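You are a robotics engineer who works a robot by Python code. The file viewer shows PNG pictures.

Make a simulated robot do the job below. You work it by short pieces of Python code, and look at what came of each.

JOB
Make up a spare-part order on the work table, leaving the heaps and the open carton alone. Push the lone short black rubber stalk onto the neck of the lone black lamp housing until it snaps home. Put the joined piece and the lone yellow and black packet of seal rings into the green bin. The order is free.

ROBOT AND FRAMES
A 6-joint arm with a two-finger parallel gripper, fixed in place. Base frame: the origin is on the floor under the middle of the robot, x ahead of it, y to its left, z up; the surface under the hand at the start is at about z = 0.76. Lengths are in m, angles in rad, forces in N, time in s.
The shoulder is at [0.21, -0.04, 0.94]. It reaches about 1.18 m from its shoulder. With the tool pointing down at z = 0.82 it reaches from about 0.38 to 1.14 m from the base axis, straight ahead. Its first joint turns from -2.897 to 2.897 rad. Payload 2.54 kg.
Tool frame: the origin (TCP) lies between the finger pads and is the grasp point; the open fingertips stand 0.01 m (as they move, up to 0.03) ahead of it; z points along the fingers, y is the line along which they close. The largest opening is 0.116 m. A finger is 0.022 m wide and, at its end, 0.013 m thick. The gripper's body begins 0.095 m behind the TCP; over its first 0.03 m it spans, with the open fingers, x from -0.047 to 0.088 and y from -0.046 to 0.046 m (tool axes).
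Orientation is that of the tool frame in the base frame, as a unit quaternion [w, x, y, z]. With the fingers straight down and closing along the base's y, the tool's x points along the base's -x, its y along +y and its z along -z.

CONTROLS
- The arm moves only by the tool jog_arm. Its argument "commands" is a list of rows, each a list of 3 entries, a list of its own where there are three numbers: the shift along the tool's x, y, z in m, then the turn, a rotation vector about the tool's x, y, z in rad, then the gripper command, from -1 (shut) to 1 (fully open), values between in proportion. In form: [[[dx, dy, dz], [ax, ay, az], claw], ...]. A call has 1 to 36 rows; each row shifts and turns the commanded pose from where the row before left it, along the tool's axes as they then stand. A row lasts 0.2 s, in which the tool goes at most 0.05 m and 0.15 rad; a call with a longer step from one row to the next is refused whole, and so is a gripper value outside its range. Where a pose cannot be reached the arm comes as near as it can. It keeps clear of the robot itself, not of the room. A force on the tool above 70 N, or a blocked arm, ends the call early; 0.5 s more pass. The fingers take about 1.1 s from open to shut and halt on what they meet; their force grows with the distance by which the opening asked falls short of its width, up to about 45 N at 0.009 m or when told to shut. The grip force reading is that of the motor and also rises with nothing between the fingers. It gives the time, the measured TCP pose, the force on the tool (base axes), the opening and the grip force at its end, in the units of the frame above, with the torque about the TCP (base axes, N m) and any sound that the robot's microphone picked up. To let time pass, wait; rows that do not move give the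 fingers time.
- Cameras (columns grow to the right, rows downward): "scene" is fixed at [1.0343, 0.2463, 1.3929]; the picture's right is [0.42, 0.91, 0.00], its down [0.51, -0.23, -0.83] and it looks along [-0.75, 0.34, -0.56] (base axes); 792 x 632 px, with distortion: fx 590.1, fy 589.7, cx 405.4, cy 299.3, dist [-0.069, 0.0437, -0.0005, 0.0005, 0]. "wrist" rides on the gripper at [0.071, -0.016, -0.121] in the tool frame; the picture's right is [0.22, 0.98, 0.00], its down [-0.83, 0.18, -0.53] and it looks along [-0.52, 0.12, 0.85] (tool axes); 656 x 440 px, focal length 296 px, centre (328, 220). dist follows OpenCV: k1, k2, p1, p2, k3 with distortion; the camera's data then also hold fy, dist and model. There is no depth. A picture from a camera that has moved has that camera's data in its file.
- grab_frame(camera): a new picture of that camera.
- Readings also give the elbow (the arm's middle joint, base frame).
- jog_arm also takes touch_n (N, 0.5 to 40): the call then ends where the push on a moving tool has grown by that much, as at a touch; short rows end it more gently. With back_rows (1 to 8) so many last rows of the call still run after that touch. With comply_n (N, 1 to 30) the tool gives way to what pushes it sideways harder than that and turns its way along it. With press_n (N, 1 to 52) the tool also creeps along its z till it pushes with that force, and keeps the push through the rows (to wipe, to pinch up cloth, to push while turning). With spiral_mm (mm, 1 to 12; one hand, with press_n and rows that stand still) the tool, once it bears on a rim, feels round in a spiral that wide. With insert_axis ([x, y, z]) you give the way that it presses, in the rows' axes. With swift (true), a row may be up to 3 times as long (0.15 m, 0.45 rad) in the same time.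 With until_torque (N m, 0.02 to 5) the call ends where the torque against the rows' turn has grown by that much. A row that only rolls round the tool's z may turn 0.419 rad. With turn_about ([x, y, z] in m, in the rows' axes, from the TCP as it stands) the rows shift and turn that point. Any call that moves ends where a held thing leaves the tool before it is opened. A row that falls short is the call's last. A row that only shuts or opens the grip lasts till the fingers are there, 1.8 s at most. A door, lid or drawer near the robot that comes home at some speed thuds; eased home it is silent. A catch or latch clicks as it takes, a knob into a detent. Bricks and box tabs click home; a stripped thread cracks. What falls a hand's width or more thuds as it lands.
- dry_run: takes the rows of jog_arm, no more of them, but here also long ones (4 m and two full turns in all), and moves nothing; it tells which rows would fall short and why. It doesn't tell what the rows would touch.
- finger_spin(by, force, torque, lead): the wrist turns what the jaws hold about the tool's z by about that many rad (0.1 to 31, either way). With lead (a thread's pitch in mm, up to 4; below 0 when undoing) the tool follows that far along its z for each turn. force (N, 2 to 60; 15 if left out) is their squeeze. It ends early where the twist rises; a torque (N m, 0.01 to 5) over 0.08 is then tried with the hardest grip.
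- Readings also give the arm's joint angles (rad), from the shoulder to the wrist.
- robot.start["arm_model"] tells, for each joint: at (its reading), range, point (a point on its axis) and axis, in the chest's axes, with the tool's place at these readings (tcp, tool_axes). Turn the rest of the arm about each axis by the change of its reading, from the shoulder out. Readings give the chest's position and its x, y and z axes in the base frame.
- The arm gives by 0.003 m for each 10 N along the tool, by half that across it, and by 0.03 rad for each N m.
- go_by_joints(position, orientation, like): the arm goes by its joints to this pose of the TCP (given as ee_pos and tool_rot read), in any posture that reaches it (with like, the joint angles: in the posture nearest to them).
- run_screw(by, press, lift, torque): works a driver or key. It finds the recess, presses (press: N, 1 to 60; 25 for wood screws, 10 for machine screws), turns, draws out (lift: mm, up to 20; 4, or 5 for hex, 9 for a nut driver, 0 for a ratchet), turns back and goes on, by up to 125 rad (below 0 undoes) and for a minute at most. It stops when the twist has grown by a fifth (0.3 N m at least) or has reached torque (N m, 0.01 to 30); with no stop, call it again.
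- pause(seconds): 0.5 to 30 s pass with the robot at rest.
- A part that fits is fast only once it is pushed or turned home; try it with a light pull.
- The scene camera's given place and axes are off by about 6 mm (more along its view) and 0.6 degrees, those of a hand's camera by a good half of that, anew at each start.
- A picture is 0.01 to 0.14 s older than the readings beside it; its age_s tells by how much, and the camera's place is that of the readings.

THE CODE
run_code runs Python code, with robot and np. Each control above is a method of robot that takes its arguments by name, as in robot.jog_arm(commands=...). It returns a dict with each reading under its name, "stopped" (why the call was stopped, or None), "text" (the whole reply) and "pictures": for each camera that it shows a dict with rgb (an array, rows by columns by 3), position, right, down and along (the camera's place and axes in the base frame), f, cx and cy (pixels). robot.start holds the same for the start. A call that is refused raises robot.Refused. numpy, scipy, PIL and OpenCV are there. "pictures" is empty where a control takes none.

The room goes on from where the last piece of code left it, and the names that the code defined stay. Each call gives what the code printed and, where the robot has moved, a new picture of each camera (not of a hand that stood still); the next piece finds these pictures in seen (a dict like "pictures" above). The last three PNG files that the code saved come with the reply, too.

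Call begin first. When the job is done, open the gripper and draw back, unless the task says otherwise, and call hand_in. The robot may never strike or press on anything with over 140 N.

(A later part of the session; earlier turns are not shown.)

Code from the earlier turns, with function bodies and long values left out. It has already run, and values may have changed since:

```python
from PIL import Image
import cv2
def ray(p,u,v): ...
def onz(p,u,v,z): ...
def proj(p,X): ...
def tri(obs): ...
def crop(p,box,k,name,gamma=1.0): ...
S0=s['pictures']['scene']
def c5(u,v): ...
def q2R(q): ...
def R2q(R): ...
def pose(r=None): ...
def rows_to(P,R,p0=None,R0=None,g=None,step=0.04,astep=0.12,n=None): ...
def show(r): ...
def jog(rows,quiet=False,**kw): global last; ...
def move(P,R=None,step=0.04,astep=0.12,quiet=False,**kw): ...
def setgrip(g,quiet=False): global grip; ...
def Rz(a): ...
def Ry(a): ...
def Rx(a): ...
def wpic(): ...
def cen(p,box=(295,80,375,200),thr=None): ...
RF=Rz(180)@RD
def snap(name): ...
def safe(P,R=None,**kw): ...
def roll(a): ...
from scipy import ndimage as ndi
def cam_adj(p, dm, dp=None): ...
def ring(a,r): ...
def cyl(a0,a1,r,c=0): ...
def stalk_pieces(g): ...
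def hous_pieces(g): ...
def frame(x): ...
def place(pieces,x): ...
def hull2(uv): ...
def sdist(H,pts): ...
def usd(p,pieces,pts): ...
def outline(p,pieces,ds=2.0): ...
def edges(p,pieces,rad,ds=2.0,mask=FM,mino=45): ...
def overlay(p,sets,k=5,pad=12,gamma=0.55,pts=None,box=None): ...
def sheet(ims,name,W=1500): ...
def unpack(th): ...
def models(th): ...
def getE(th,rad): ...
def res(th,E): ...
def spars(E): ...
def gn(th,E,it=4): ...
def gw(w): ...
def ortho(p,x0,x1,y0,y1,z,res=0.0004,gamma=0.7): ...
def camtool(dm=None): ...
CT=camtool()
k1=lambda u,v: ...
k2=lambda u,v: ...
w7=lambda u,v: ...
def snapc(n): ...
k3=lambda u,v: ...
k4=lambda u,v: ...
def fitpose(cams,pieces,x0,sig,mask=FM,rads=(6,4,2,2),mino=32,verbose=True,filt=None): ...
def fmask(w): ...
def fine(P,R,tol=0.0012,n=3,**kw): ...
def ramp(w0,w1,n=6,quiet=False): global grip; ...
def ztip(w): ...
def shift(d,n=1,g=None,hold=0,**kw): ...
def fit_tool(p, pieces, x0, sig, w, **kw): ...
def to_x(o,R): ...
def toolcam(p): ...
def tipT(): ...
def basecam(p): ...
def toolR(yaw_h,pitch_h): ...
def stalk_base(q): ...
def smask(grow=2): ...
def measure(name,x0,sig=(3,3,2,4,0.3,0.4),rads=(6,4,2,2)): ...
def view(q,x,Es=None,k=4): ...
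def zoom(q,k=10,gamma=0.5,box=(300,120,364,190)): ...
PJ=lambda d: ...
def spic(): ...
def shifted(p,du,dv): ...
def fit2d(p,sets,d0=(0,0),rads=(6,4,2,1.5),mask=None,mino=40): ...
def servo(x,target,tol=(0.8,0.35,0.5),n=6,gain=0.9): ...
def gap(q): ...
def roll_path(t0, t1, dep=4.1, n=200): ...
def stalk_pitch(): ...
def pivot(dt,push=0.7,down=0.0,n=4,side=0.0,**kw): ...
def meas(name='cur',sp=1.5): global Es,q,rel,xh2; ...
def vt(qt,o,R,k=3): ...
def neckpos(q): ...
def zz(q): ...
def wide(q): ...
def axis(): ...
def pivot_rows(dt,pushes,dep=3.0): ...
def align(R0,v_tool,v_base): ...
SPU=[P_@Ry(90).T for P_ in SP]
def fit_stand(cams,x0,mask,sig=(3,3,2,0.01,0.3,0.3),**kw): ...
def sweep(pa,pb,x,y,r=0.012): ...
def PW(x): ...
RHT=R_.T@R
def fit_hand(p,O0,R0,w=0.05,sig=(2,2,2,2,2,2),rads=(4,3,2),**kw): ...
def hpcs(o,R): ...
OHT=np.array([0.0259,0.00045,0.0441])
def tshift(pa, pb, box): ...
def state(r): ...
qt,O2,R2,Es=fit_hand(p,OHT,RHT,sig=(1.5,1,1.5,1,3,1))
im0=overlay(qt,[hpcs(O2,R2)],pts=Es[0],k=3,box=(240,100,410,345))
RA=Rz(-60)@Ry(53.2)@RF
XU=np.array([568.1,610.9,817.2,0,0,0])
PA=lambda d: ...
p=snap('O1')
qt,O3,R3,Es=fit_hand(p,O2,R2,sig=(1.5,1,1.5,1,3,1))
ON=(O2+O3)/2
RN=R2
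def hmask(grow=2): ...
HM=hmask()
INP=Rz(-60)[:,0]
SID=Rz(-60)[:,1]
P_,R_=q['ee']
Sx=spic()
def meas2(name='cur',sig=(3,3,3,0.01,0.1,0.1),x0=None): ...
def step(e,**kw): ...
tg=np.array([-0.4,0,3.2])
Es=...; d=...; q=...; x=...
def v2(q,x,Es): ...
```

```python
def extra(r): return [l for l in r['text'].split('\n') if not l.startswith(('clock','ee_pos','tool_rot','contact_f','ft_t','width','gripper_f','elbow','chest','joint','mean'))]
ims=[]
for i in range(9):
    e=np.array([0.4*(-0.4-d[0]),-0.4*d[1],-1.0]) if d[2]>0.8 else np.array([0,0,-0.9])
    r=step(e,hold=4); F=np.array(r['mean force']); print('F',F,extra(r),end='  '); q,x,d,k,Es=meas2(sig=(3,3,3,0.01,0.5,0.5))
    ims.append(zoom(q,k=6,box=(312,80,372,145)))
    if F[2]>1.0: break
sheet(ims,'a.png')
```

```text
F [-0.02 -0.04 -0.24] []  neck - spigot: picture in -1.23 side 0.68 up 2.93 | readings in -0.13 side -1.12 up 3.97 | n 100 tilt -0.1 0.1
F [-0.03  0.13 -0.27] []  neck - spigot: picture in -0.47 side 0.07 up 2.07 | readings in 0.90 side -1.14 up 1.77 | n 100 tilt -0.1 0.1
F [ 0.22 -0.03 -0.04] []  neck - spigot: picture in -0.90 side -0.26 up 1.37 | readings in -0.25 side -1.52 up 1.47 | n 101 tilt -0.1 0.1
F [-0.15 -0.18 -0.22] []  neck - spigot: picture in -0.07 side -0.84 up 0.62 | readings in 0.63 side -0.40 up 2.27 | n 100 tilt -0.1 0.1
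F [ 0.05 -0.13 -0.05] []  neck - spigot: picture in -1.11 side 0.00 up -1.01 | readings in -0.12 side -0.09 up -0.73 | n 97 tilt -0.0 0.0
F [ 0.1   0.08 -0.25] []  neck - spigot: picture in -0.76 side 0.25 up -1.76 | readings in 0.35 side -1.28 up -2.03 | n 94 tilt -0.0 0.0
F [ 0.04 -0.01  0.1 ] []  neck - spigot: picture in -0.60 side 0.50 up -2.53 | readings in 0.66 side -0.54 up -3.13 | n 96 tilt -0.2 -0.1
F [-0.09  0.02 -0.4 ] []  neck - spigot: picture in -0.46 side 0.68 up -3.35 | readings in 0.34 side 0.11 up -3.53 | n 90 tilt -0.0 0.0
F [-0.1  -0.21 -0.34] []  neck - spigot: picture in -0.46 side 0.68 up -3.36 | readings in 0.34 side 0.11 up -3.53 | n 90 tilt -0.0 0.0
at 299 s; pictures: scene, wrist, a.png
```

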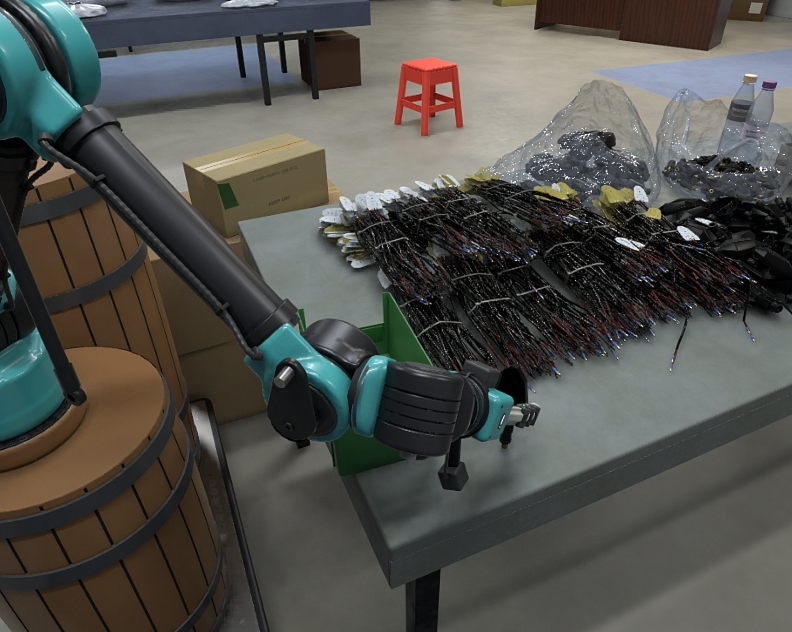

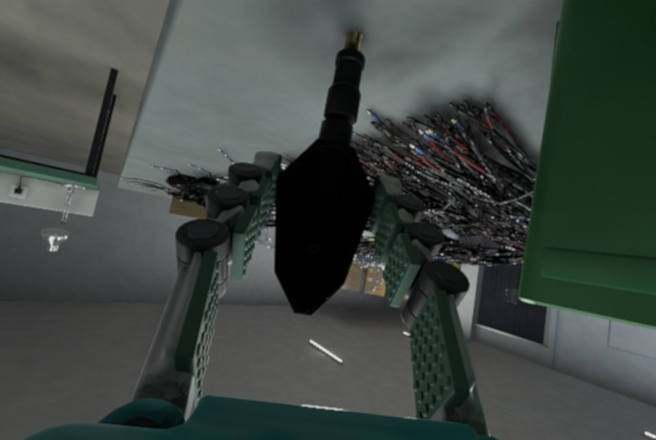

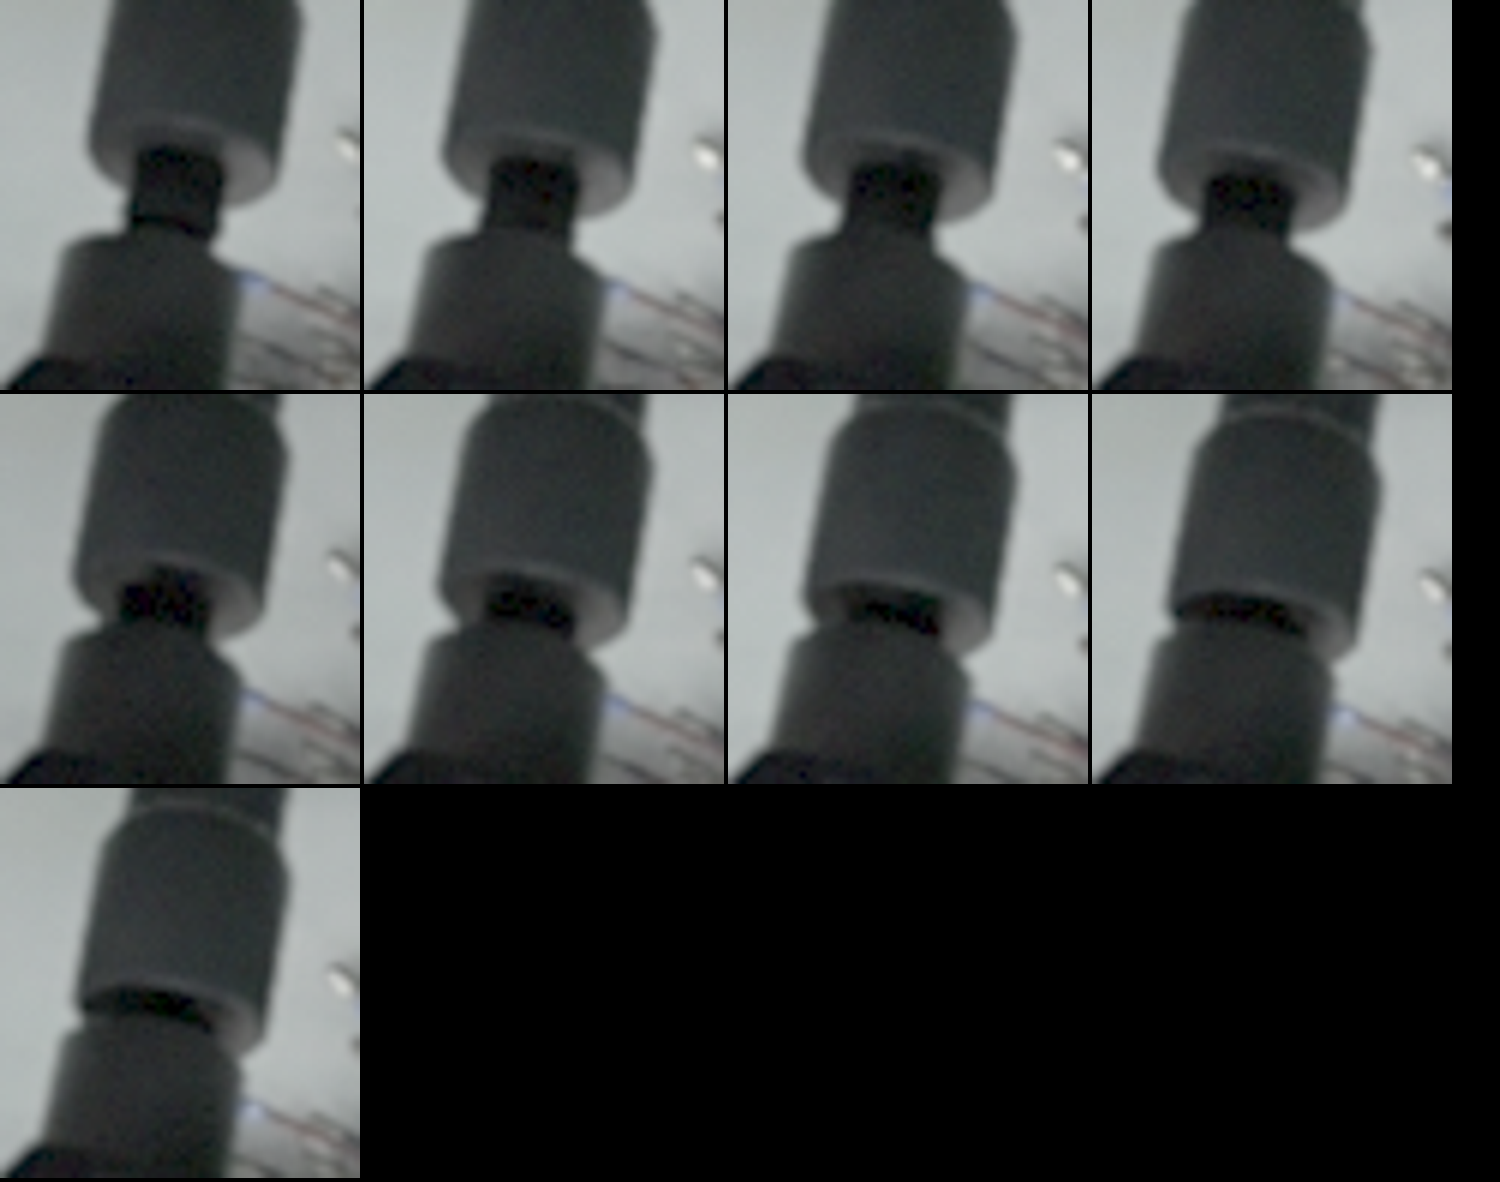

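```python
pref=snap('ref'); GRIPT=ON+RN@[0.0367,0,0.0065]
def push(e):
    global q,x,d,k,Es
    r=step(e,hold=3); F=np.array(r['mean force']); R=pose()[1]; M=R.T@(np.array(r['ft_torque'])-np.cross(R@GRIPT,np.array(r['contact_force'])))
    print('F in %.1f side %.1f up %.1f'%(F@INP,F@SID,F[2]),'Mg',np.round(M,2),'w',r['width'],extra(r),end='  '); q,x,d,k,Es=meas2(sig=(3,3,3,0.01,1,1))
    s2=tshift(pref,q,(285,285,330,322)); print('      nose',s2)
    return r,F,M,s2
ims=[]
for i in range(8):
    r,F,M,s2=push([0,-0.25*d[1],-0.8]); ims.append(zoom(q,k=6,box=(312,80,372,145)))
    if F[2]>12 or extra(r) or abs(s2[1])>1.2: break
sheet(ims,'a.png')
```

```text
F in 0.0 side -0.2 up -0.4 Mg [ 0.01 -0.02  0.03] w 0.0512 []  neck - spigot: picture in -0.35 side 0.65 up -5.23 | readings in 0.58 side 0.32 up -4.13 | n 86 tilt 0.2 -0.1
      nose (-0.01, 0.02)
F in -0.1 side 0.0 up 0.4 Mg [ 0.02 -0.02 -0.04] w 0.0512 []  neck - spigot: picture in -0.31 side 0.19 up -5.87 | readings in 1.74 side -2.08 up -5.63 | n 89 tilt -0.5 -0.0
      nose (-0.04, 0.05)
F in -0.1 side 0.5 up 2.2 Mg [ 0.03 -0.08 -0.02] w 0.0512 ['heard: snap']  neck - spigot: picture in -0.47 side -0.20 up -5.78 | readings in 0.37 side -1.98 up -5.86 | n 89 tilt -0.0 -1.0
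      nose (0.09, 0.15)
at 302 s; pictures: scene, wrist, a.png
```

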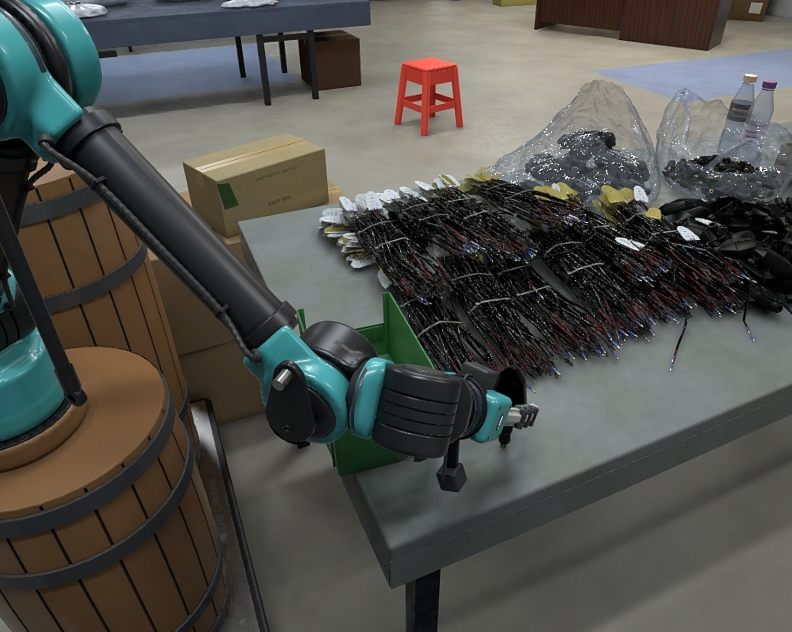

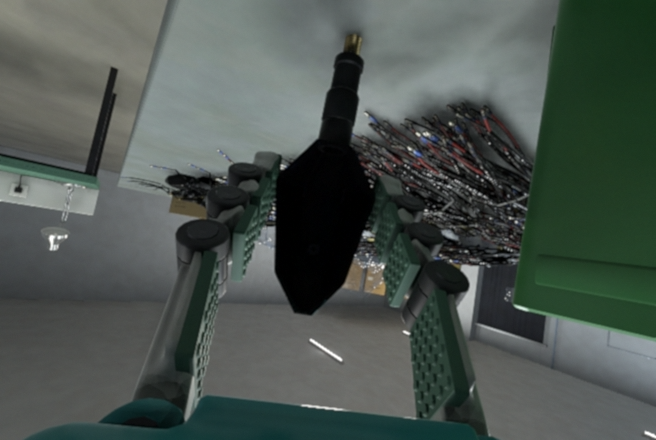

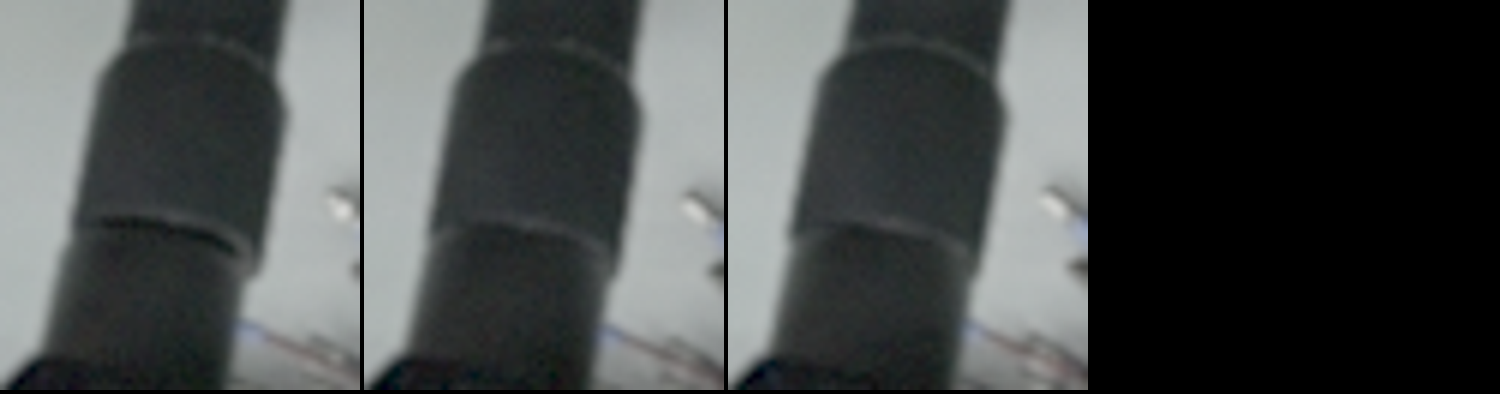

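```python
ims=[]
for i in range(4):
    r,F,M,s2=push([0,0,-0.7])
    if F[2]>7.5 or abs(s2[1])>1.2: break
ims.append(zoom(q,k=6,box=(312,25,382,145))); pa=q
r=step([0,0,6.0],n=6,hold=3); print(r['ee_pos'],r['mean force'],extra(r)); pb=snap('up1'); ims.append(zoom(pb,k=6,box=(312,25,382,145)))
print('stalk shift',tshift(pa,pb,(330,48,372,112)))
if abs(tshift(pa,pb,(330,48,372,112))[1])<1.5:
    r=step([0,0,25.0],n=6,hold=5); print(r['ee_pos'],extra(r)); pc=snap('up2'); ims.append(zoom(pc,k=6,box=(312,25,382,145))); print('stalk shift',tshift(pa,pc,(330,48,372,112)))
sheet(ims,'a.png')
```

```text
F in -0.4 side 0.3 up 3.3 Mg [ 0.01 -0.07  0.  ] w 0.0512 []  neck - spigot: picture in -0.53 side -0.19 up -5.82 | readings in 0.40 side -2.06 up -5.86 | n 83 tilt -0.1 -1.1
      nose (0.11, 0.17)
F in 0.2 side 0.7 up 8.5 Mg [ 0.08 -0.02 -0.04] w 0.0512 []  neck - spigot: picture in -0.43 side -0.16 up -5.76 | readings in 0.38 side -2.16 up -5.93 | n 83 tilt -0.3 -1.0
      nose (0.11, 0.14)
[0.5767, 0.5937, 0.8619] [0.14, -0.13, -0.3] []
stalk shift (0.05, -0.2)
[0.578, 0.5939, 0.8864] []
stalk shift (0.12, -0.24)
at 308 s; pictures: scene, wrist, a.png
```

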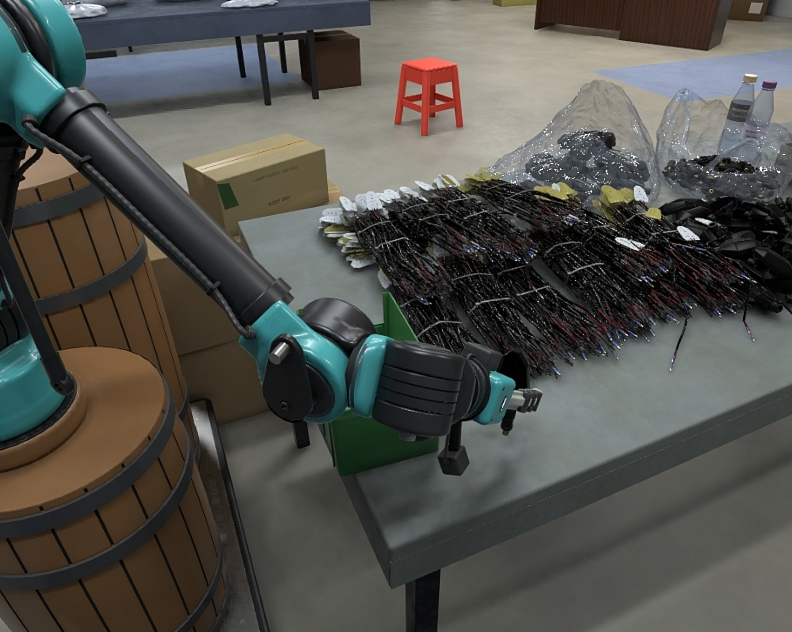

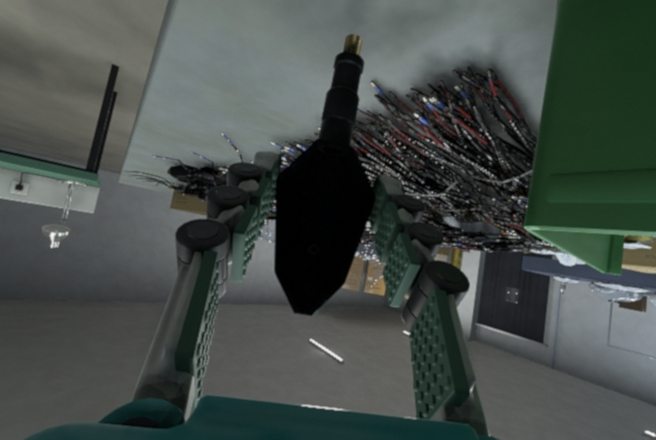

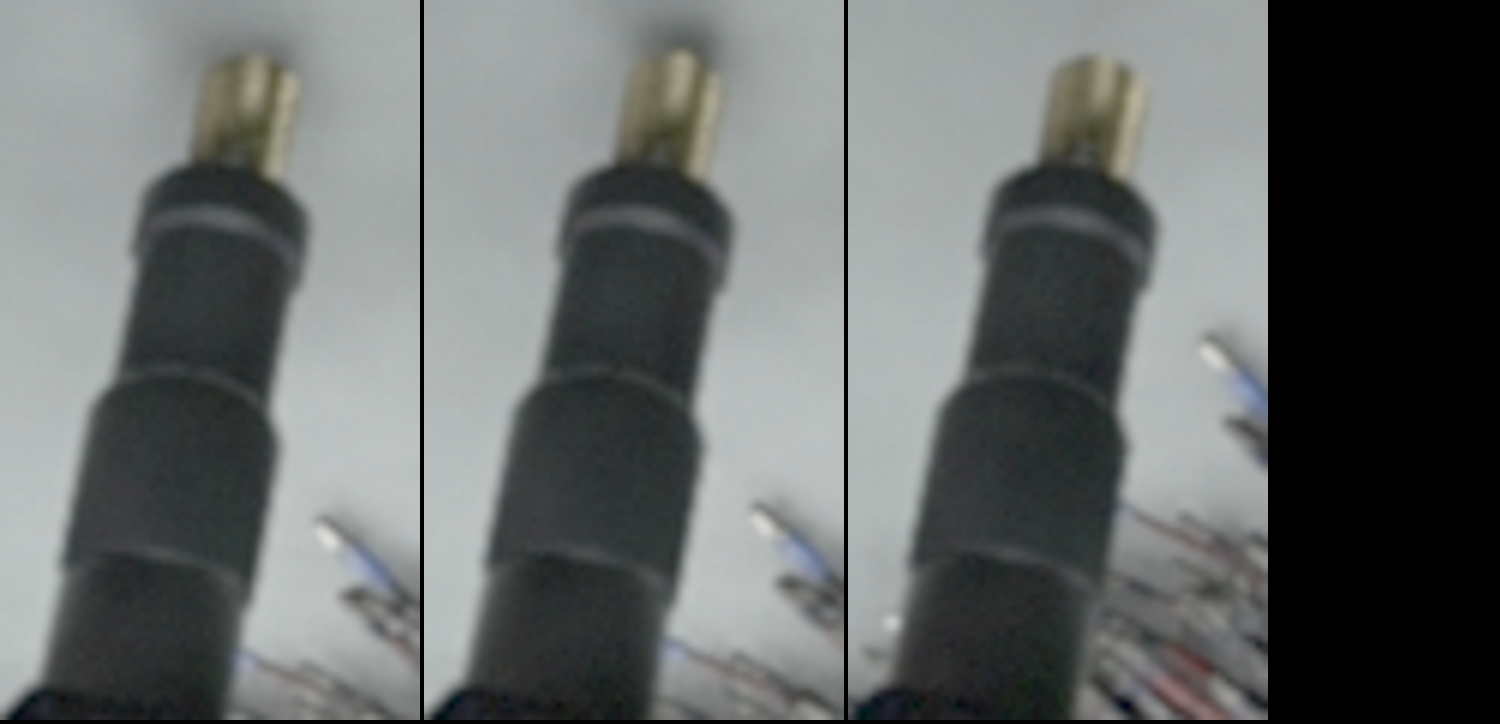

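```python
RBN=Rz(-4.5)@Ry(-25)@RF
print('axis',RBN@RN[:,0]); studN=ON+RN@[-0.0487,0,0]; K1=ON+RN@[0.0367,0,-0.0164]; noseN=ON+RN@[0.0998,0,0.01]
PB=np.array([0.418,0.4645,0.80])-RBN@GRIPT; print(PB,[PB+RBN@v for v in (studN,K1,noseN)])
safe([0.58,0.61,0.96],RA,step=0.02,quiet=True)
safe([0.57,0.60,0.97],Rz(-10)@Ry(-10)@RF,step=0.02,astep=0.08,quiet=True)
safe([PB[0],PB[1],0.96],RBN,step=0.02,astep=0.08); p=snapc('P0')
print(robot.dry_run(commands=rows_to(PB,RBN))['text'])
print('stalk shift',tshift(pa,p,(330,48,372,112)))
Sx=spic(); crop(Sx,(240,220,480,490),4,'a.png',0.8)
```

```text
axis [-0.9814  0.0846  0.1726]
[0.4105 0.4652 0.8151] [array([0.5007, 0.4572, 0.7789]), array([0.414 , 0.4643, 0.7774]), array([0.3567, 0.4699, 0.8143])]
t 316.1 p [0.4097, 0.4629, 0.9593] q [0.01, 0.975, -0.039, 0.218] F [-0.3, -0.3, 0.2] T [0.02, 0.01, 0.01] w 0.0512 gf 42.9 stop None
    joint angles: [-1.386, 0.175, 0.0, 2.091, -0.436, 1.529, -1.667]
    joints allow a turn about the tool's z of: [4.538, -1.222]
every row is in reach
stalk shift (0.06, 3.01)
at 316 s; pictures: scene, wrist, a.png
```

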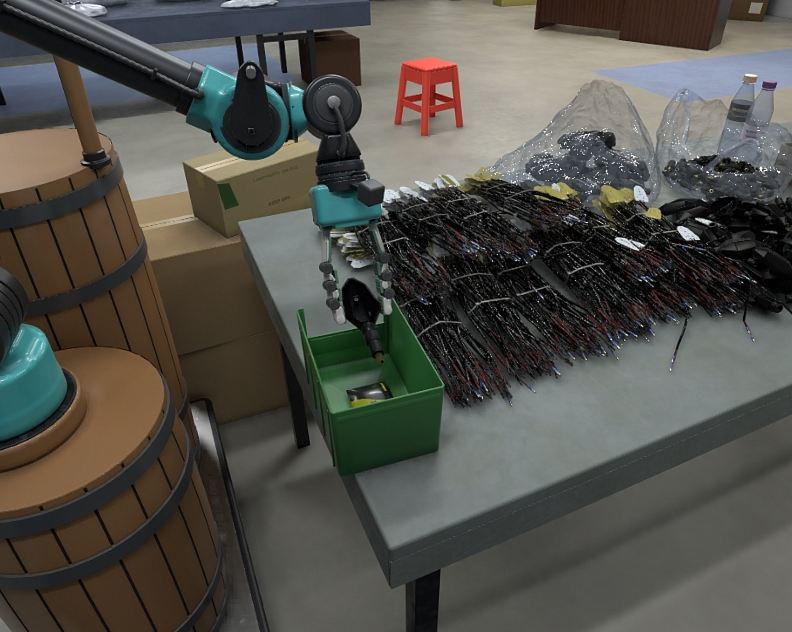

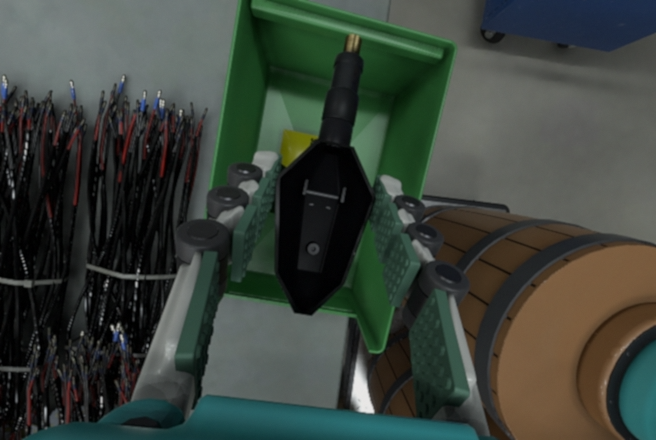

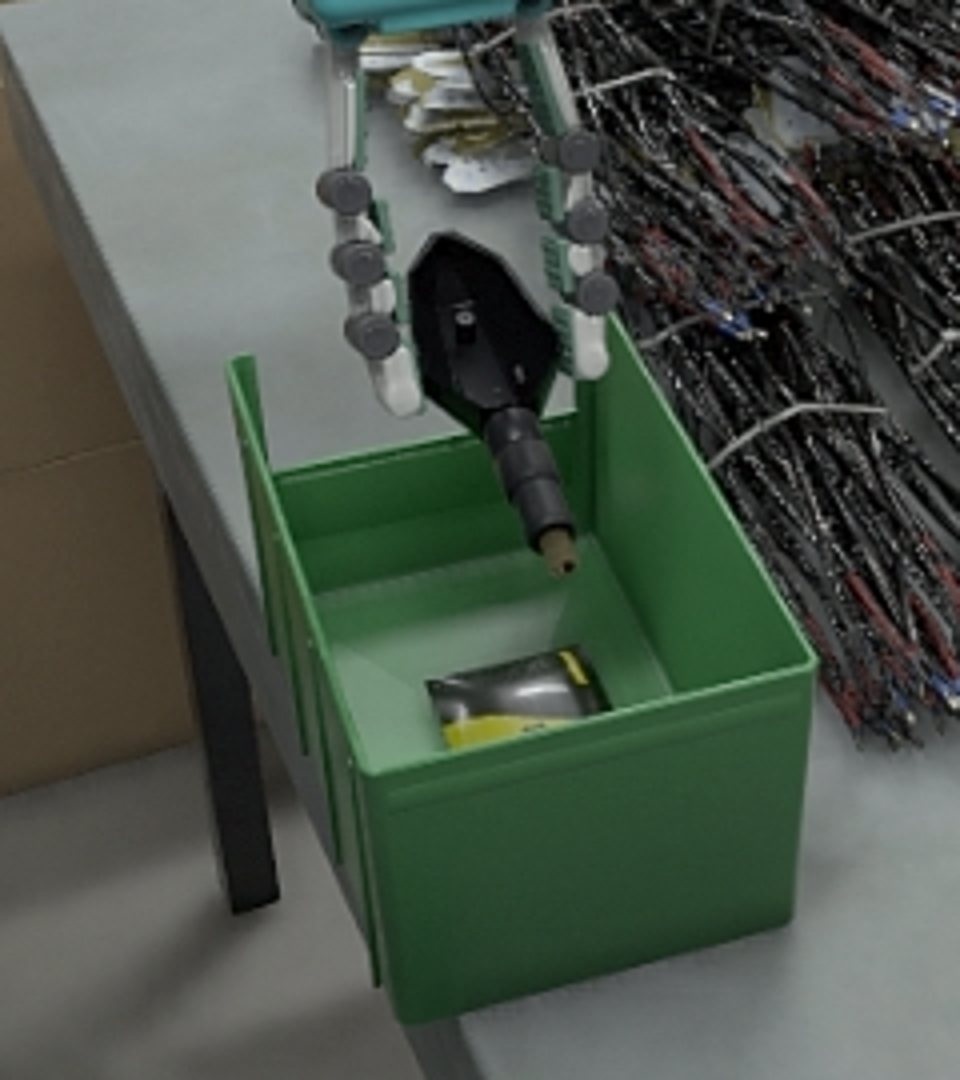

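```python
PB2=PB+[-0.006,0.0005,0]
r=move([PB2[0],PB2[1],0.90],RBN,step=0.015,quiet=True)
r=move([PB2[0],PB2[1],0.835],RBN,step=0.005,touch_n=3)
if not r['stopped']:
    r=shift([0,0,-0.028],n=14,touch_n=2)
p=snapc('P1'); Sx=spic(); crop(Sx,(240,220,480,490),4,'a.png',0.8)
```

```text
t 320.6 p [0.4059, 0.4649, 0.8334] q [0.008, 0.975, -0.039, 0.22] F [0.1, 0.0, -0.9] T [0.01, 0.03, 0.02] w 0.0512 gf 43.0 stop None
    joint angles: [-1.396, 0.37, 0.0, 2.429, -0.442, 1.527, -1.655]
    joints allow a turn about the tool's z of: [4.538, -1.222]
t 323.0 p [0.4057, 0.4671, 0.8195] q [0.008, 0.975, -0.039, 0.22] F [0.6, -0.3, 0.2] T [-0.01, 0.01, -0.01] w 0.0512 gf 42.7 stop stopped in row 10: the force on the tool changed by as much as was asked; the commanded pose now lies on the row's line, as far along as the tool got
    joint angles: [-1.398, 0.401, 0.0, 2.466, -0.442, 1.527, -1.653]
    joints allow a turn about the tool's z of: [4.538, -1.222]
    stopped in row 10: the force on the tool changed by as much as was asked; the commanded pose now lies on the row's line, as far along as the tool got
at 323 s; pictures: scene, wrist, a.png
```

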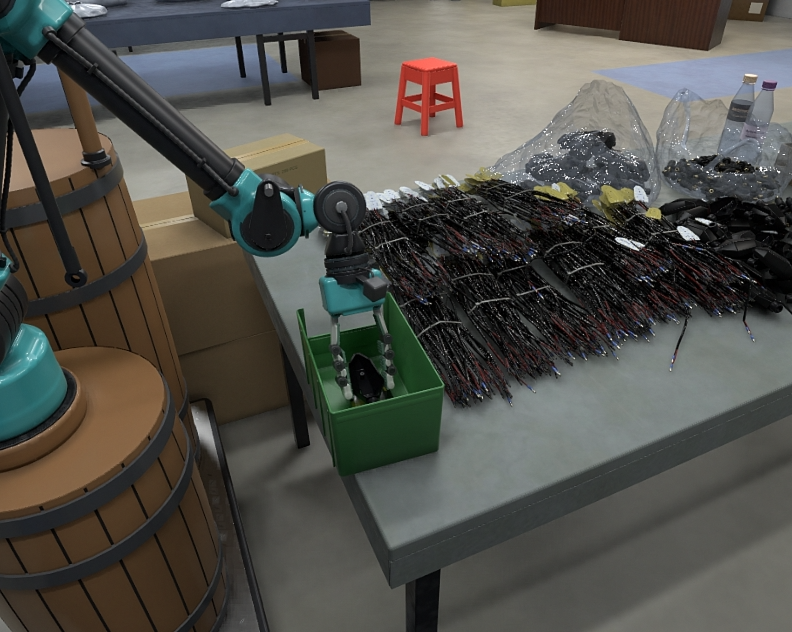

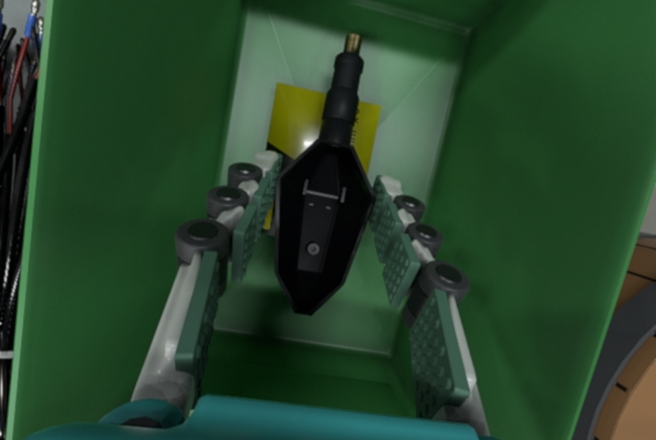

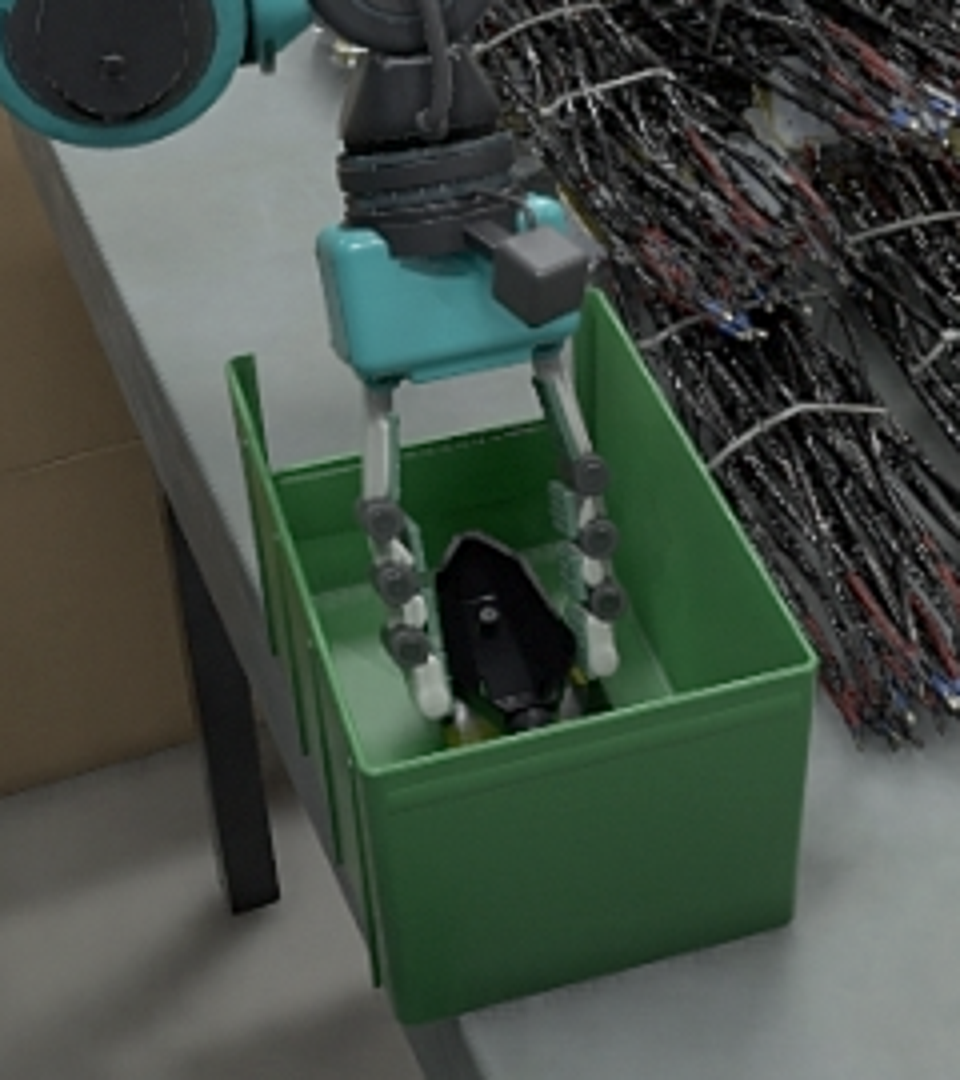

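```python
ramp(0.043,0.063,n=5); pa=snapc('P2')
r=shift([0,0,0.03],n=6,touch_n=3)
if not r['stopped']:
    r=shift([0,0,0.10],n=6); setgrip(1.0,quiet=True)
    safe([0.41,0.465,0.97],Rz(-4.5)@Ry(-28)@RF,quiet=True)
    r=robot.pause(seconds=2.0); last=r; print(extra(r))
    p=snapc('P3'); sheet([zoom(p,k=5,box=(240,50,420,290),gamma=0.6),zoom(pa,k=3,box=(240,10,430,340),gamma=0.6)],'a.png')
```

```text
t 325.5 p [0.407, 0.4665, 0.8192] q [0.009, 0.975, -0.039, 0.219] F [0.3, -0.1, 0.7] T [0.03, 0.02, -0.02] w 0.0622 gf 0.1 stop None
    mean force: [-0.06, 0.12, 0.02]
    joint angles: [-1.396, 0.403, 0.0, 2.464, -0.442, 1.531, -1.658]
    joints allow a turn about the tool's z of: [4.538, -1.222]
t 327.1 p [0.4057, 0.4654, 0.8488] q [0.009, 0.975, -0.039, 0.219] F [0.1, 0.1, -0.1] T [0.0, -0.01, -0.01] w 0.0622 gf 0.1 stop None
    joint angles: [-1.396, 0.344, 0.0, 2.386, -0.44, 1.531, -1.656]
    joints allow a turn about the tool's z of: [4.538, -1.222]
t 328.8 p [0.406, 0.4659, 0.9483] q [0.009, 0.975, -0.039, 0.219] F [0.8, -0.2, -0.2] T [0.02, 0.0, -0.02] w 0.0622 gf 0.1 stop None
    joint angles: [-1.395, 0.192, 0.0, 2.119, -0.44, 1.531, -1.658]
    joints allow a turn about the tool's z of: [4.538, -1.222]
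[]
at 332 s; pictures: scene, wrist, a.png
```

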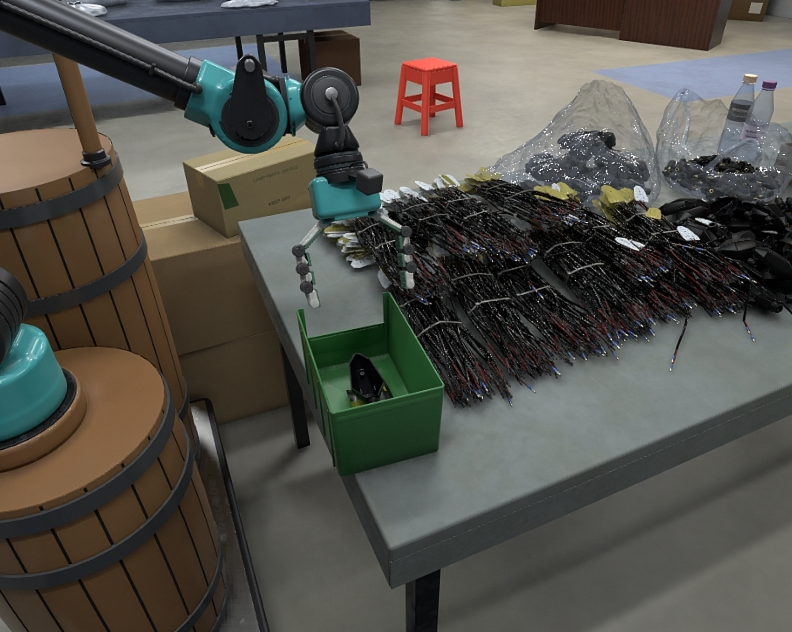

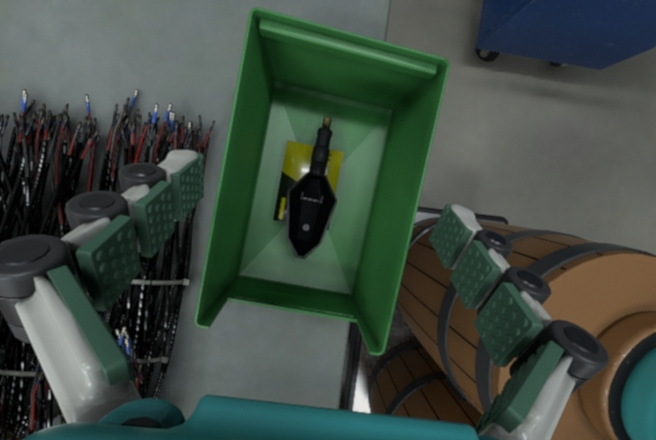

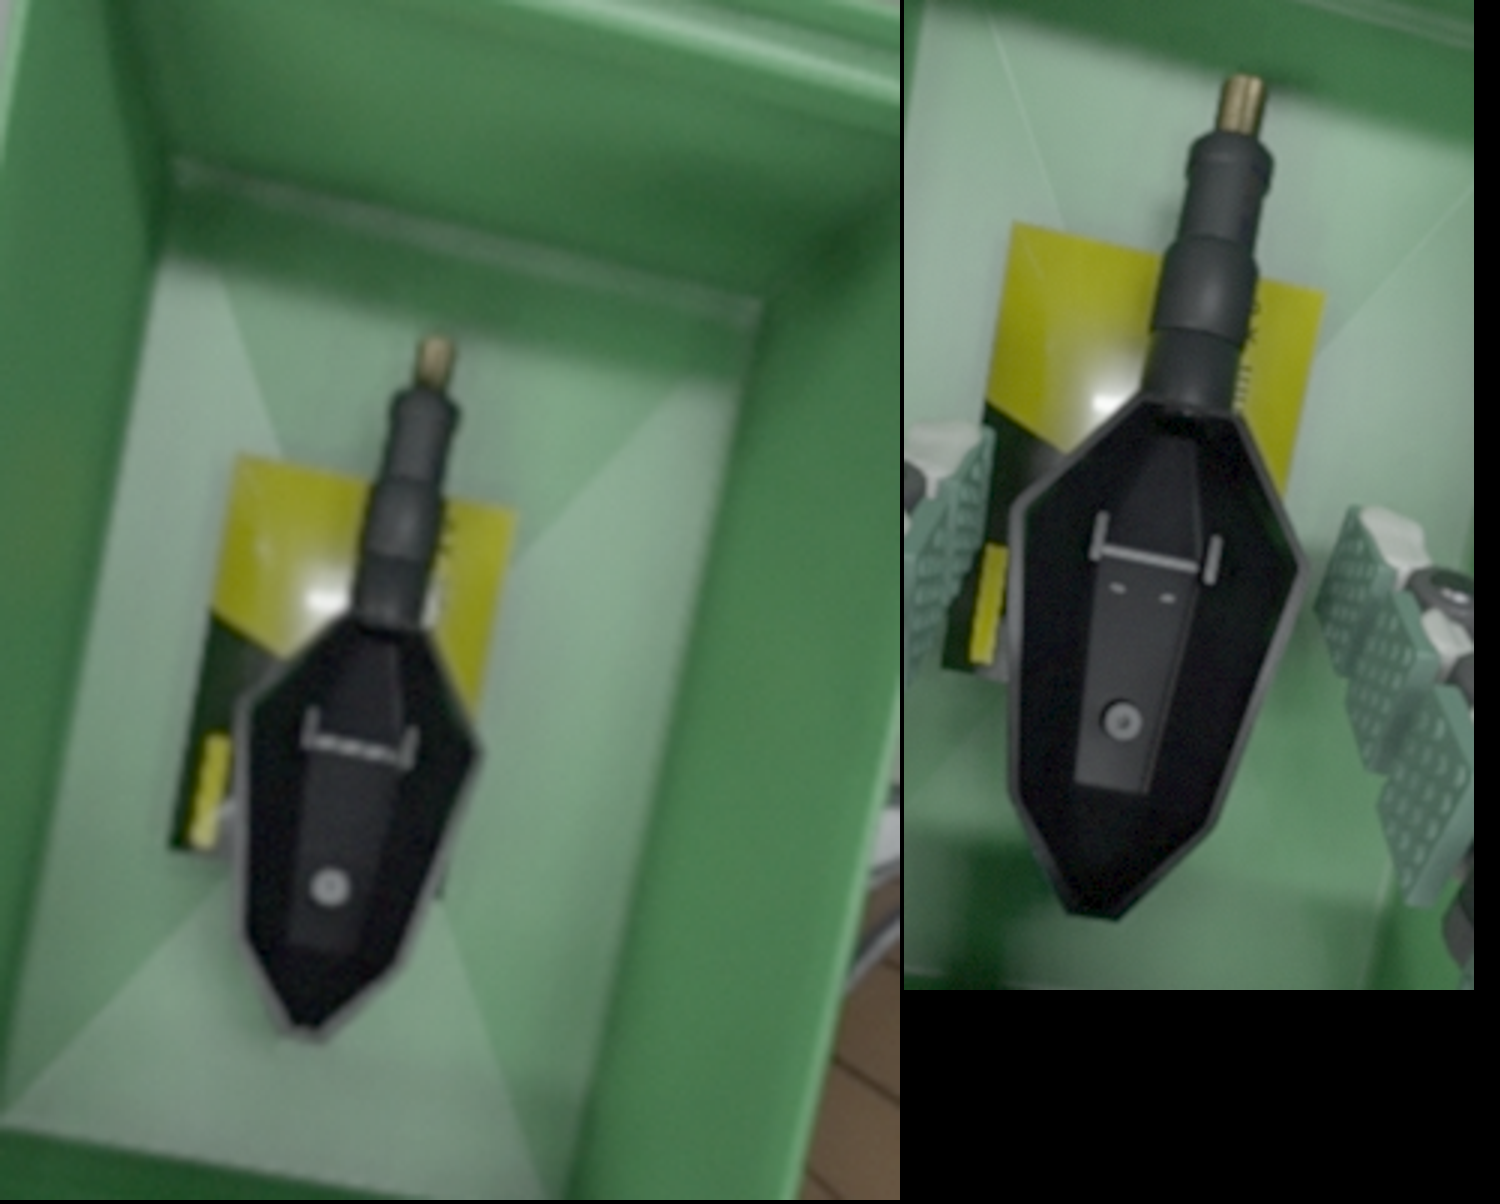

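```python
safe([0.40,0.46,1.13],RF,step=0.03)
r=robot.pause(seconds=2.0); last=r; show(r)
Sx=spic()
df=np.abs(ndi.gaussian_filter(Sx['rgb'].astype(float),(1,1,0))-ndi.gaussian_filter(S0['rgb'].astype(float),(1,1,0))).max(2)
Image.fromarray(np.clip(df*4,0,255).astype(np.uint8)).save('a.png')
```

```text
t 334.1 p [0.3975, 0.4584, 1.1313] q [0.001, 1.0, -0.002, 0.002] F [0.4, 0.3, 0.1] T [-0.05, 0.03, 0.02] w 0.1161 gf 0.0 stop None
    joint angles: [-1.215, 0.08, 0.0, 1.587, -0.003, 1.571, -1.923]
    joints allow a turn about the tool's z of: [4.887, -1.047]
t 336.1 p [0.3965, 0.4586, 1.1307] q [0.002, 1.0, -0.003, 0.002] F [-0.6, -0.5, 0.4] T [0.01, 0.0, -0.01] w 0.1161 gf 0.0 stop None
    mean force: [-0.05, -0.11, 0.05]
    joint angles: [-1.215, 0.08, 0.0, 1.588, -0.005, 1.571, -1.922]
at 336 s; pictures: scene, wrist, a.png
```

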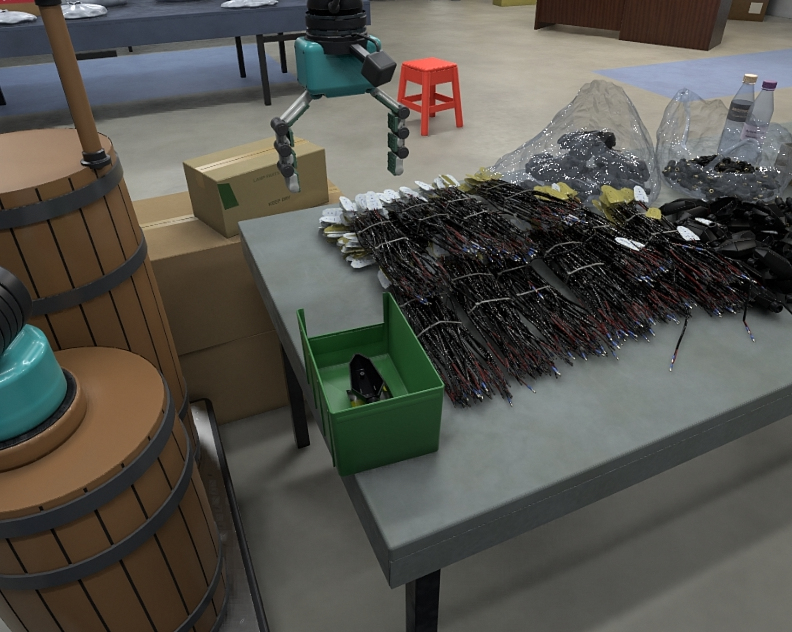

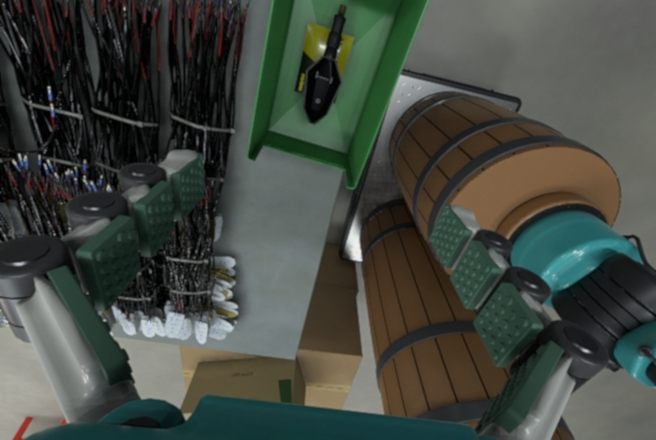

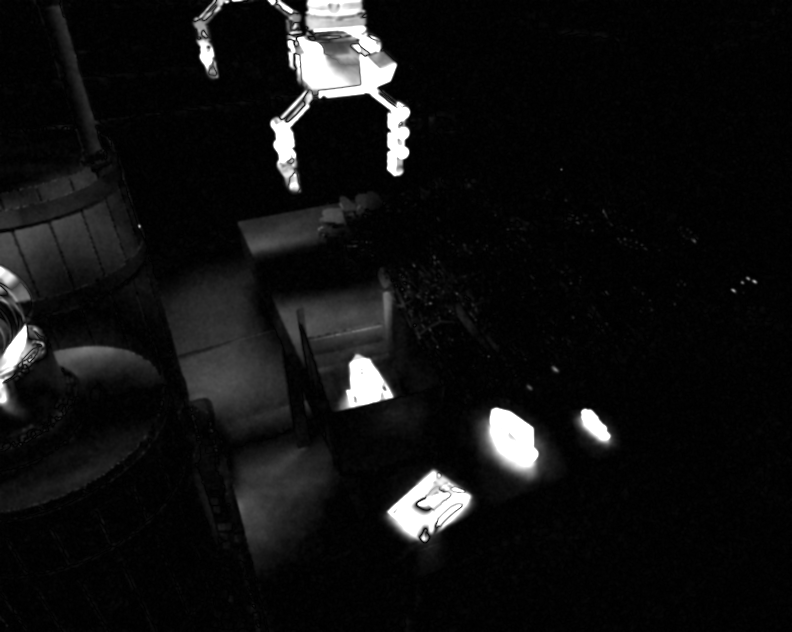

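Request:
hand_in()

```text
Handed in.
```

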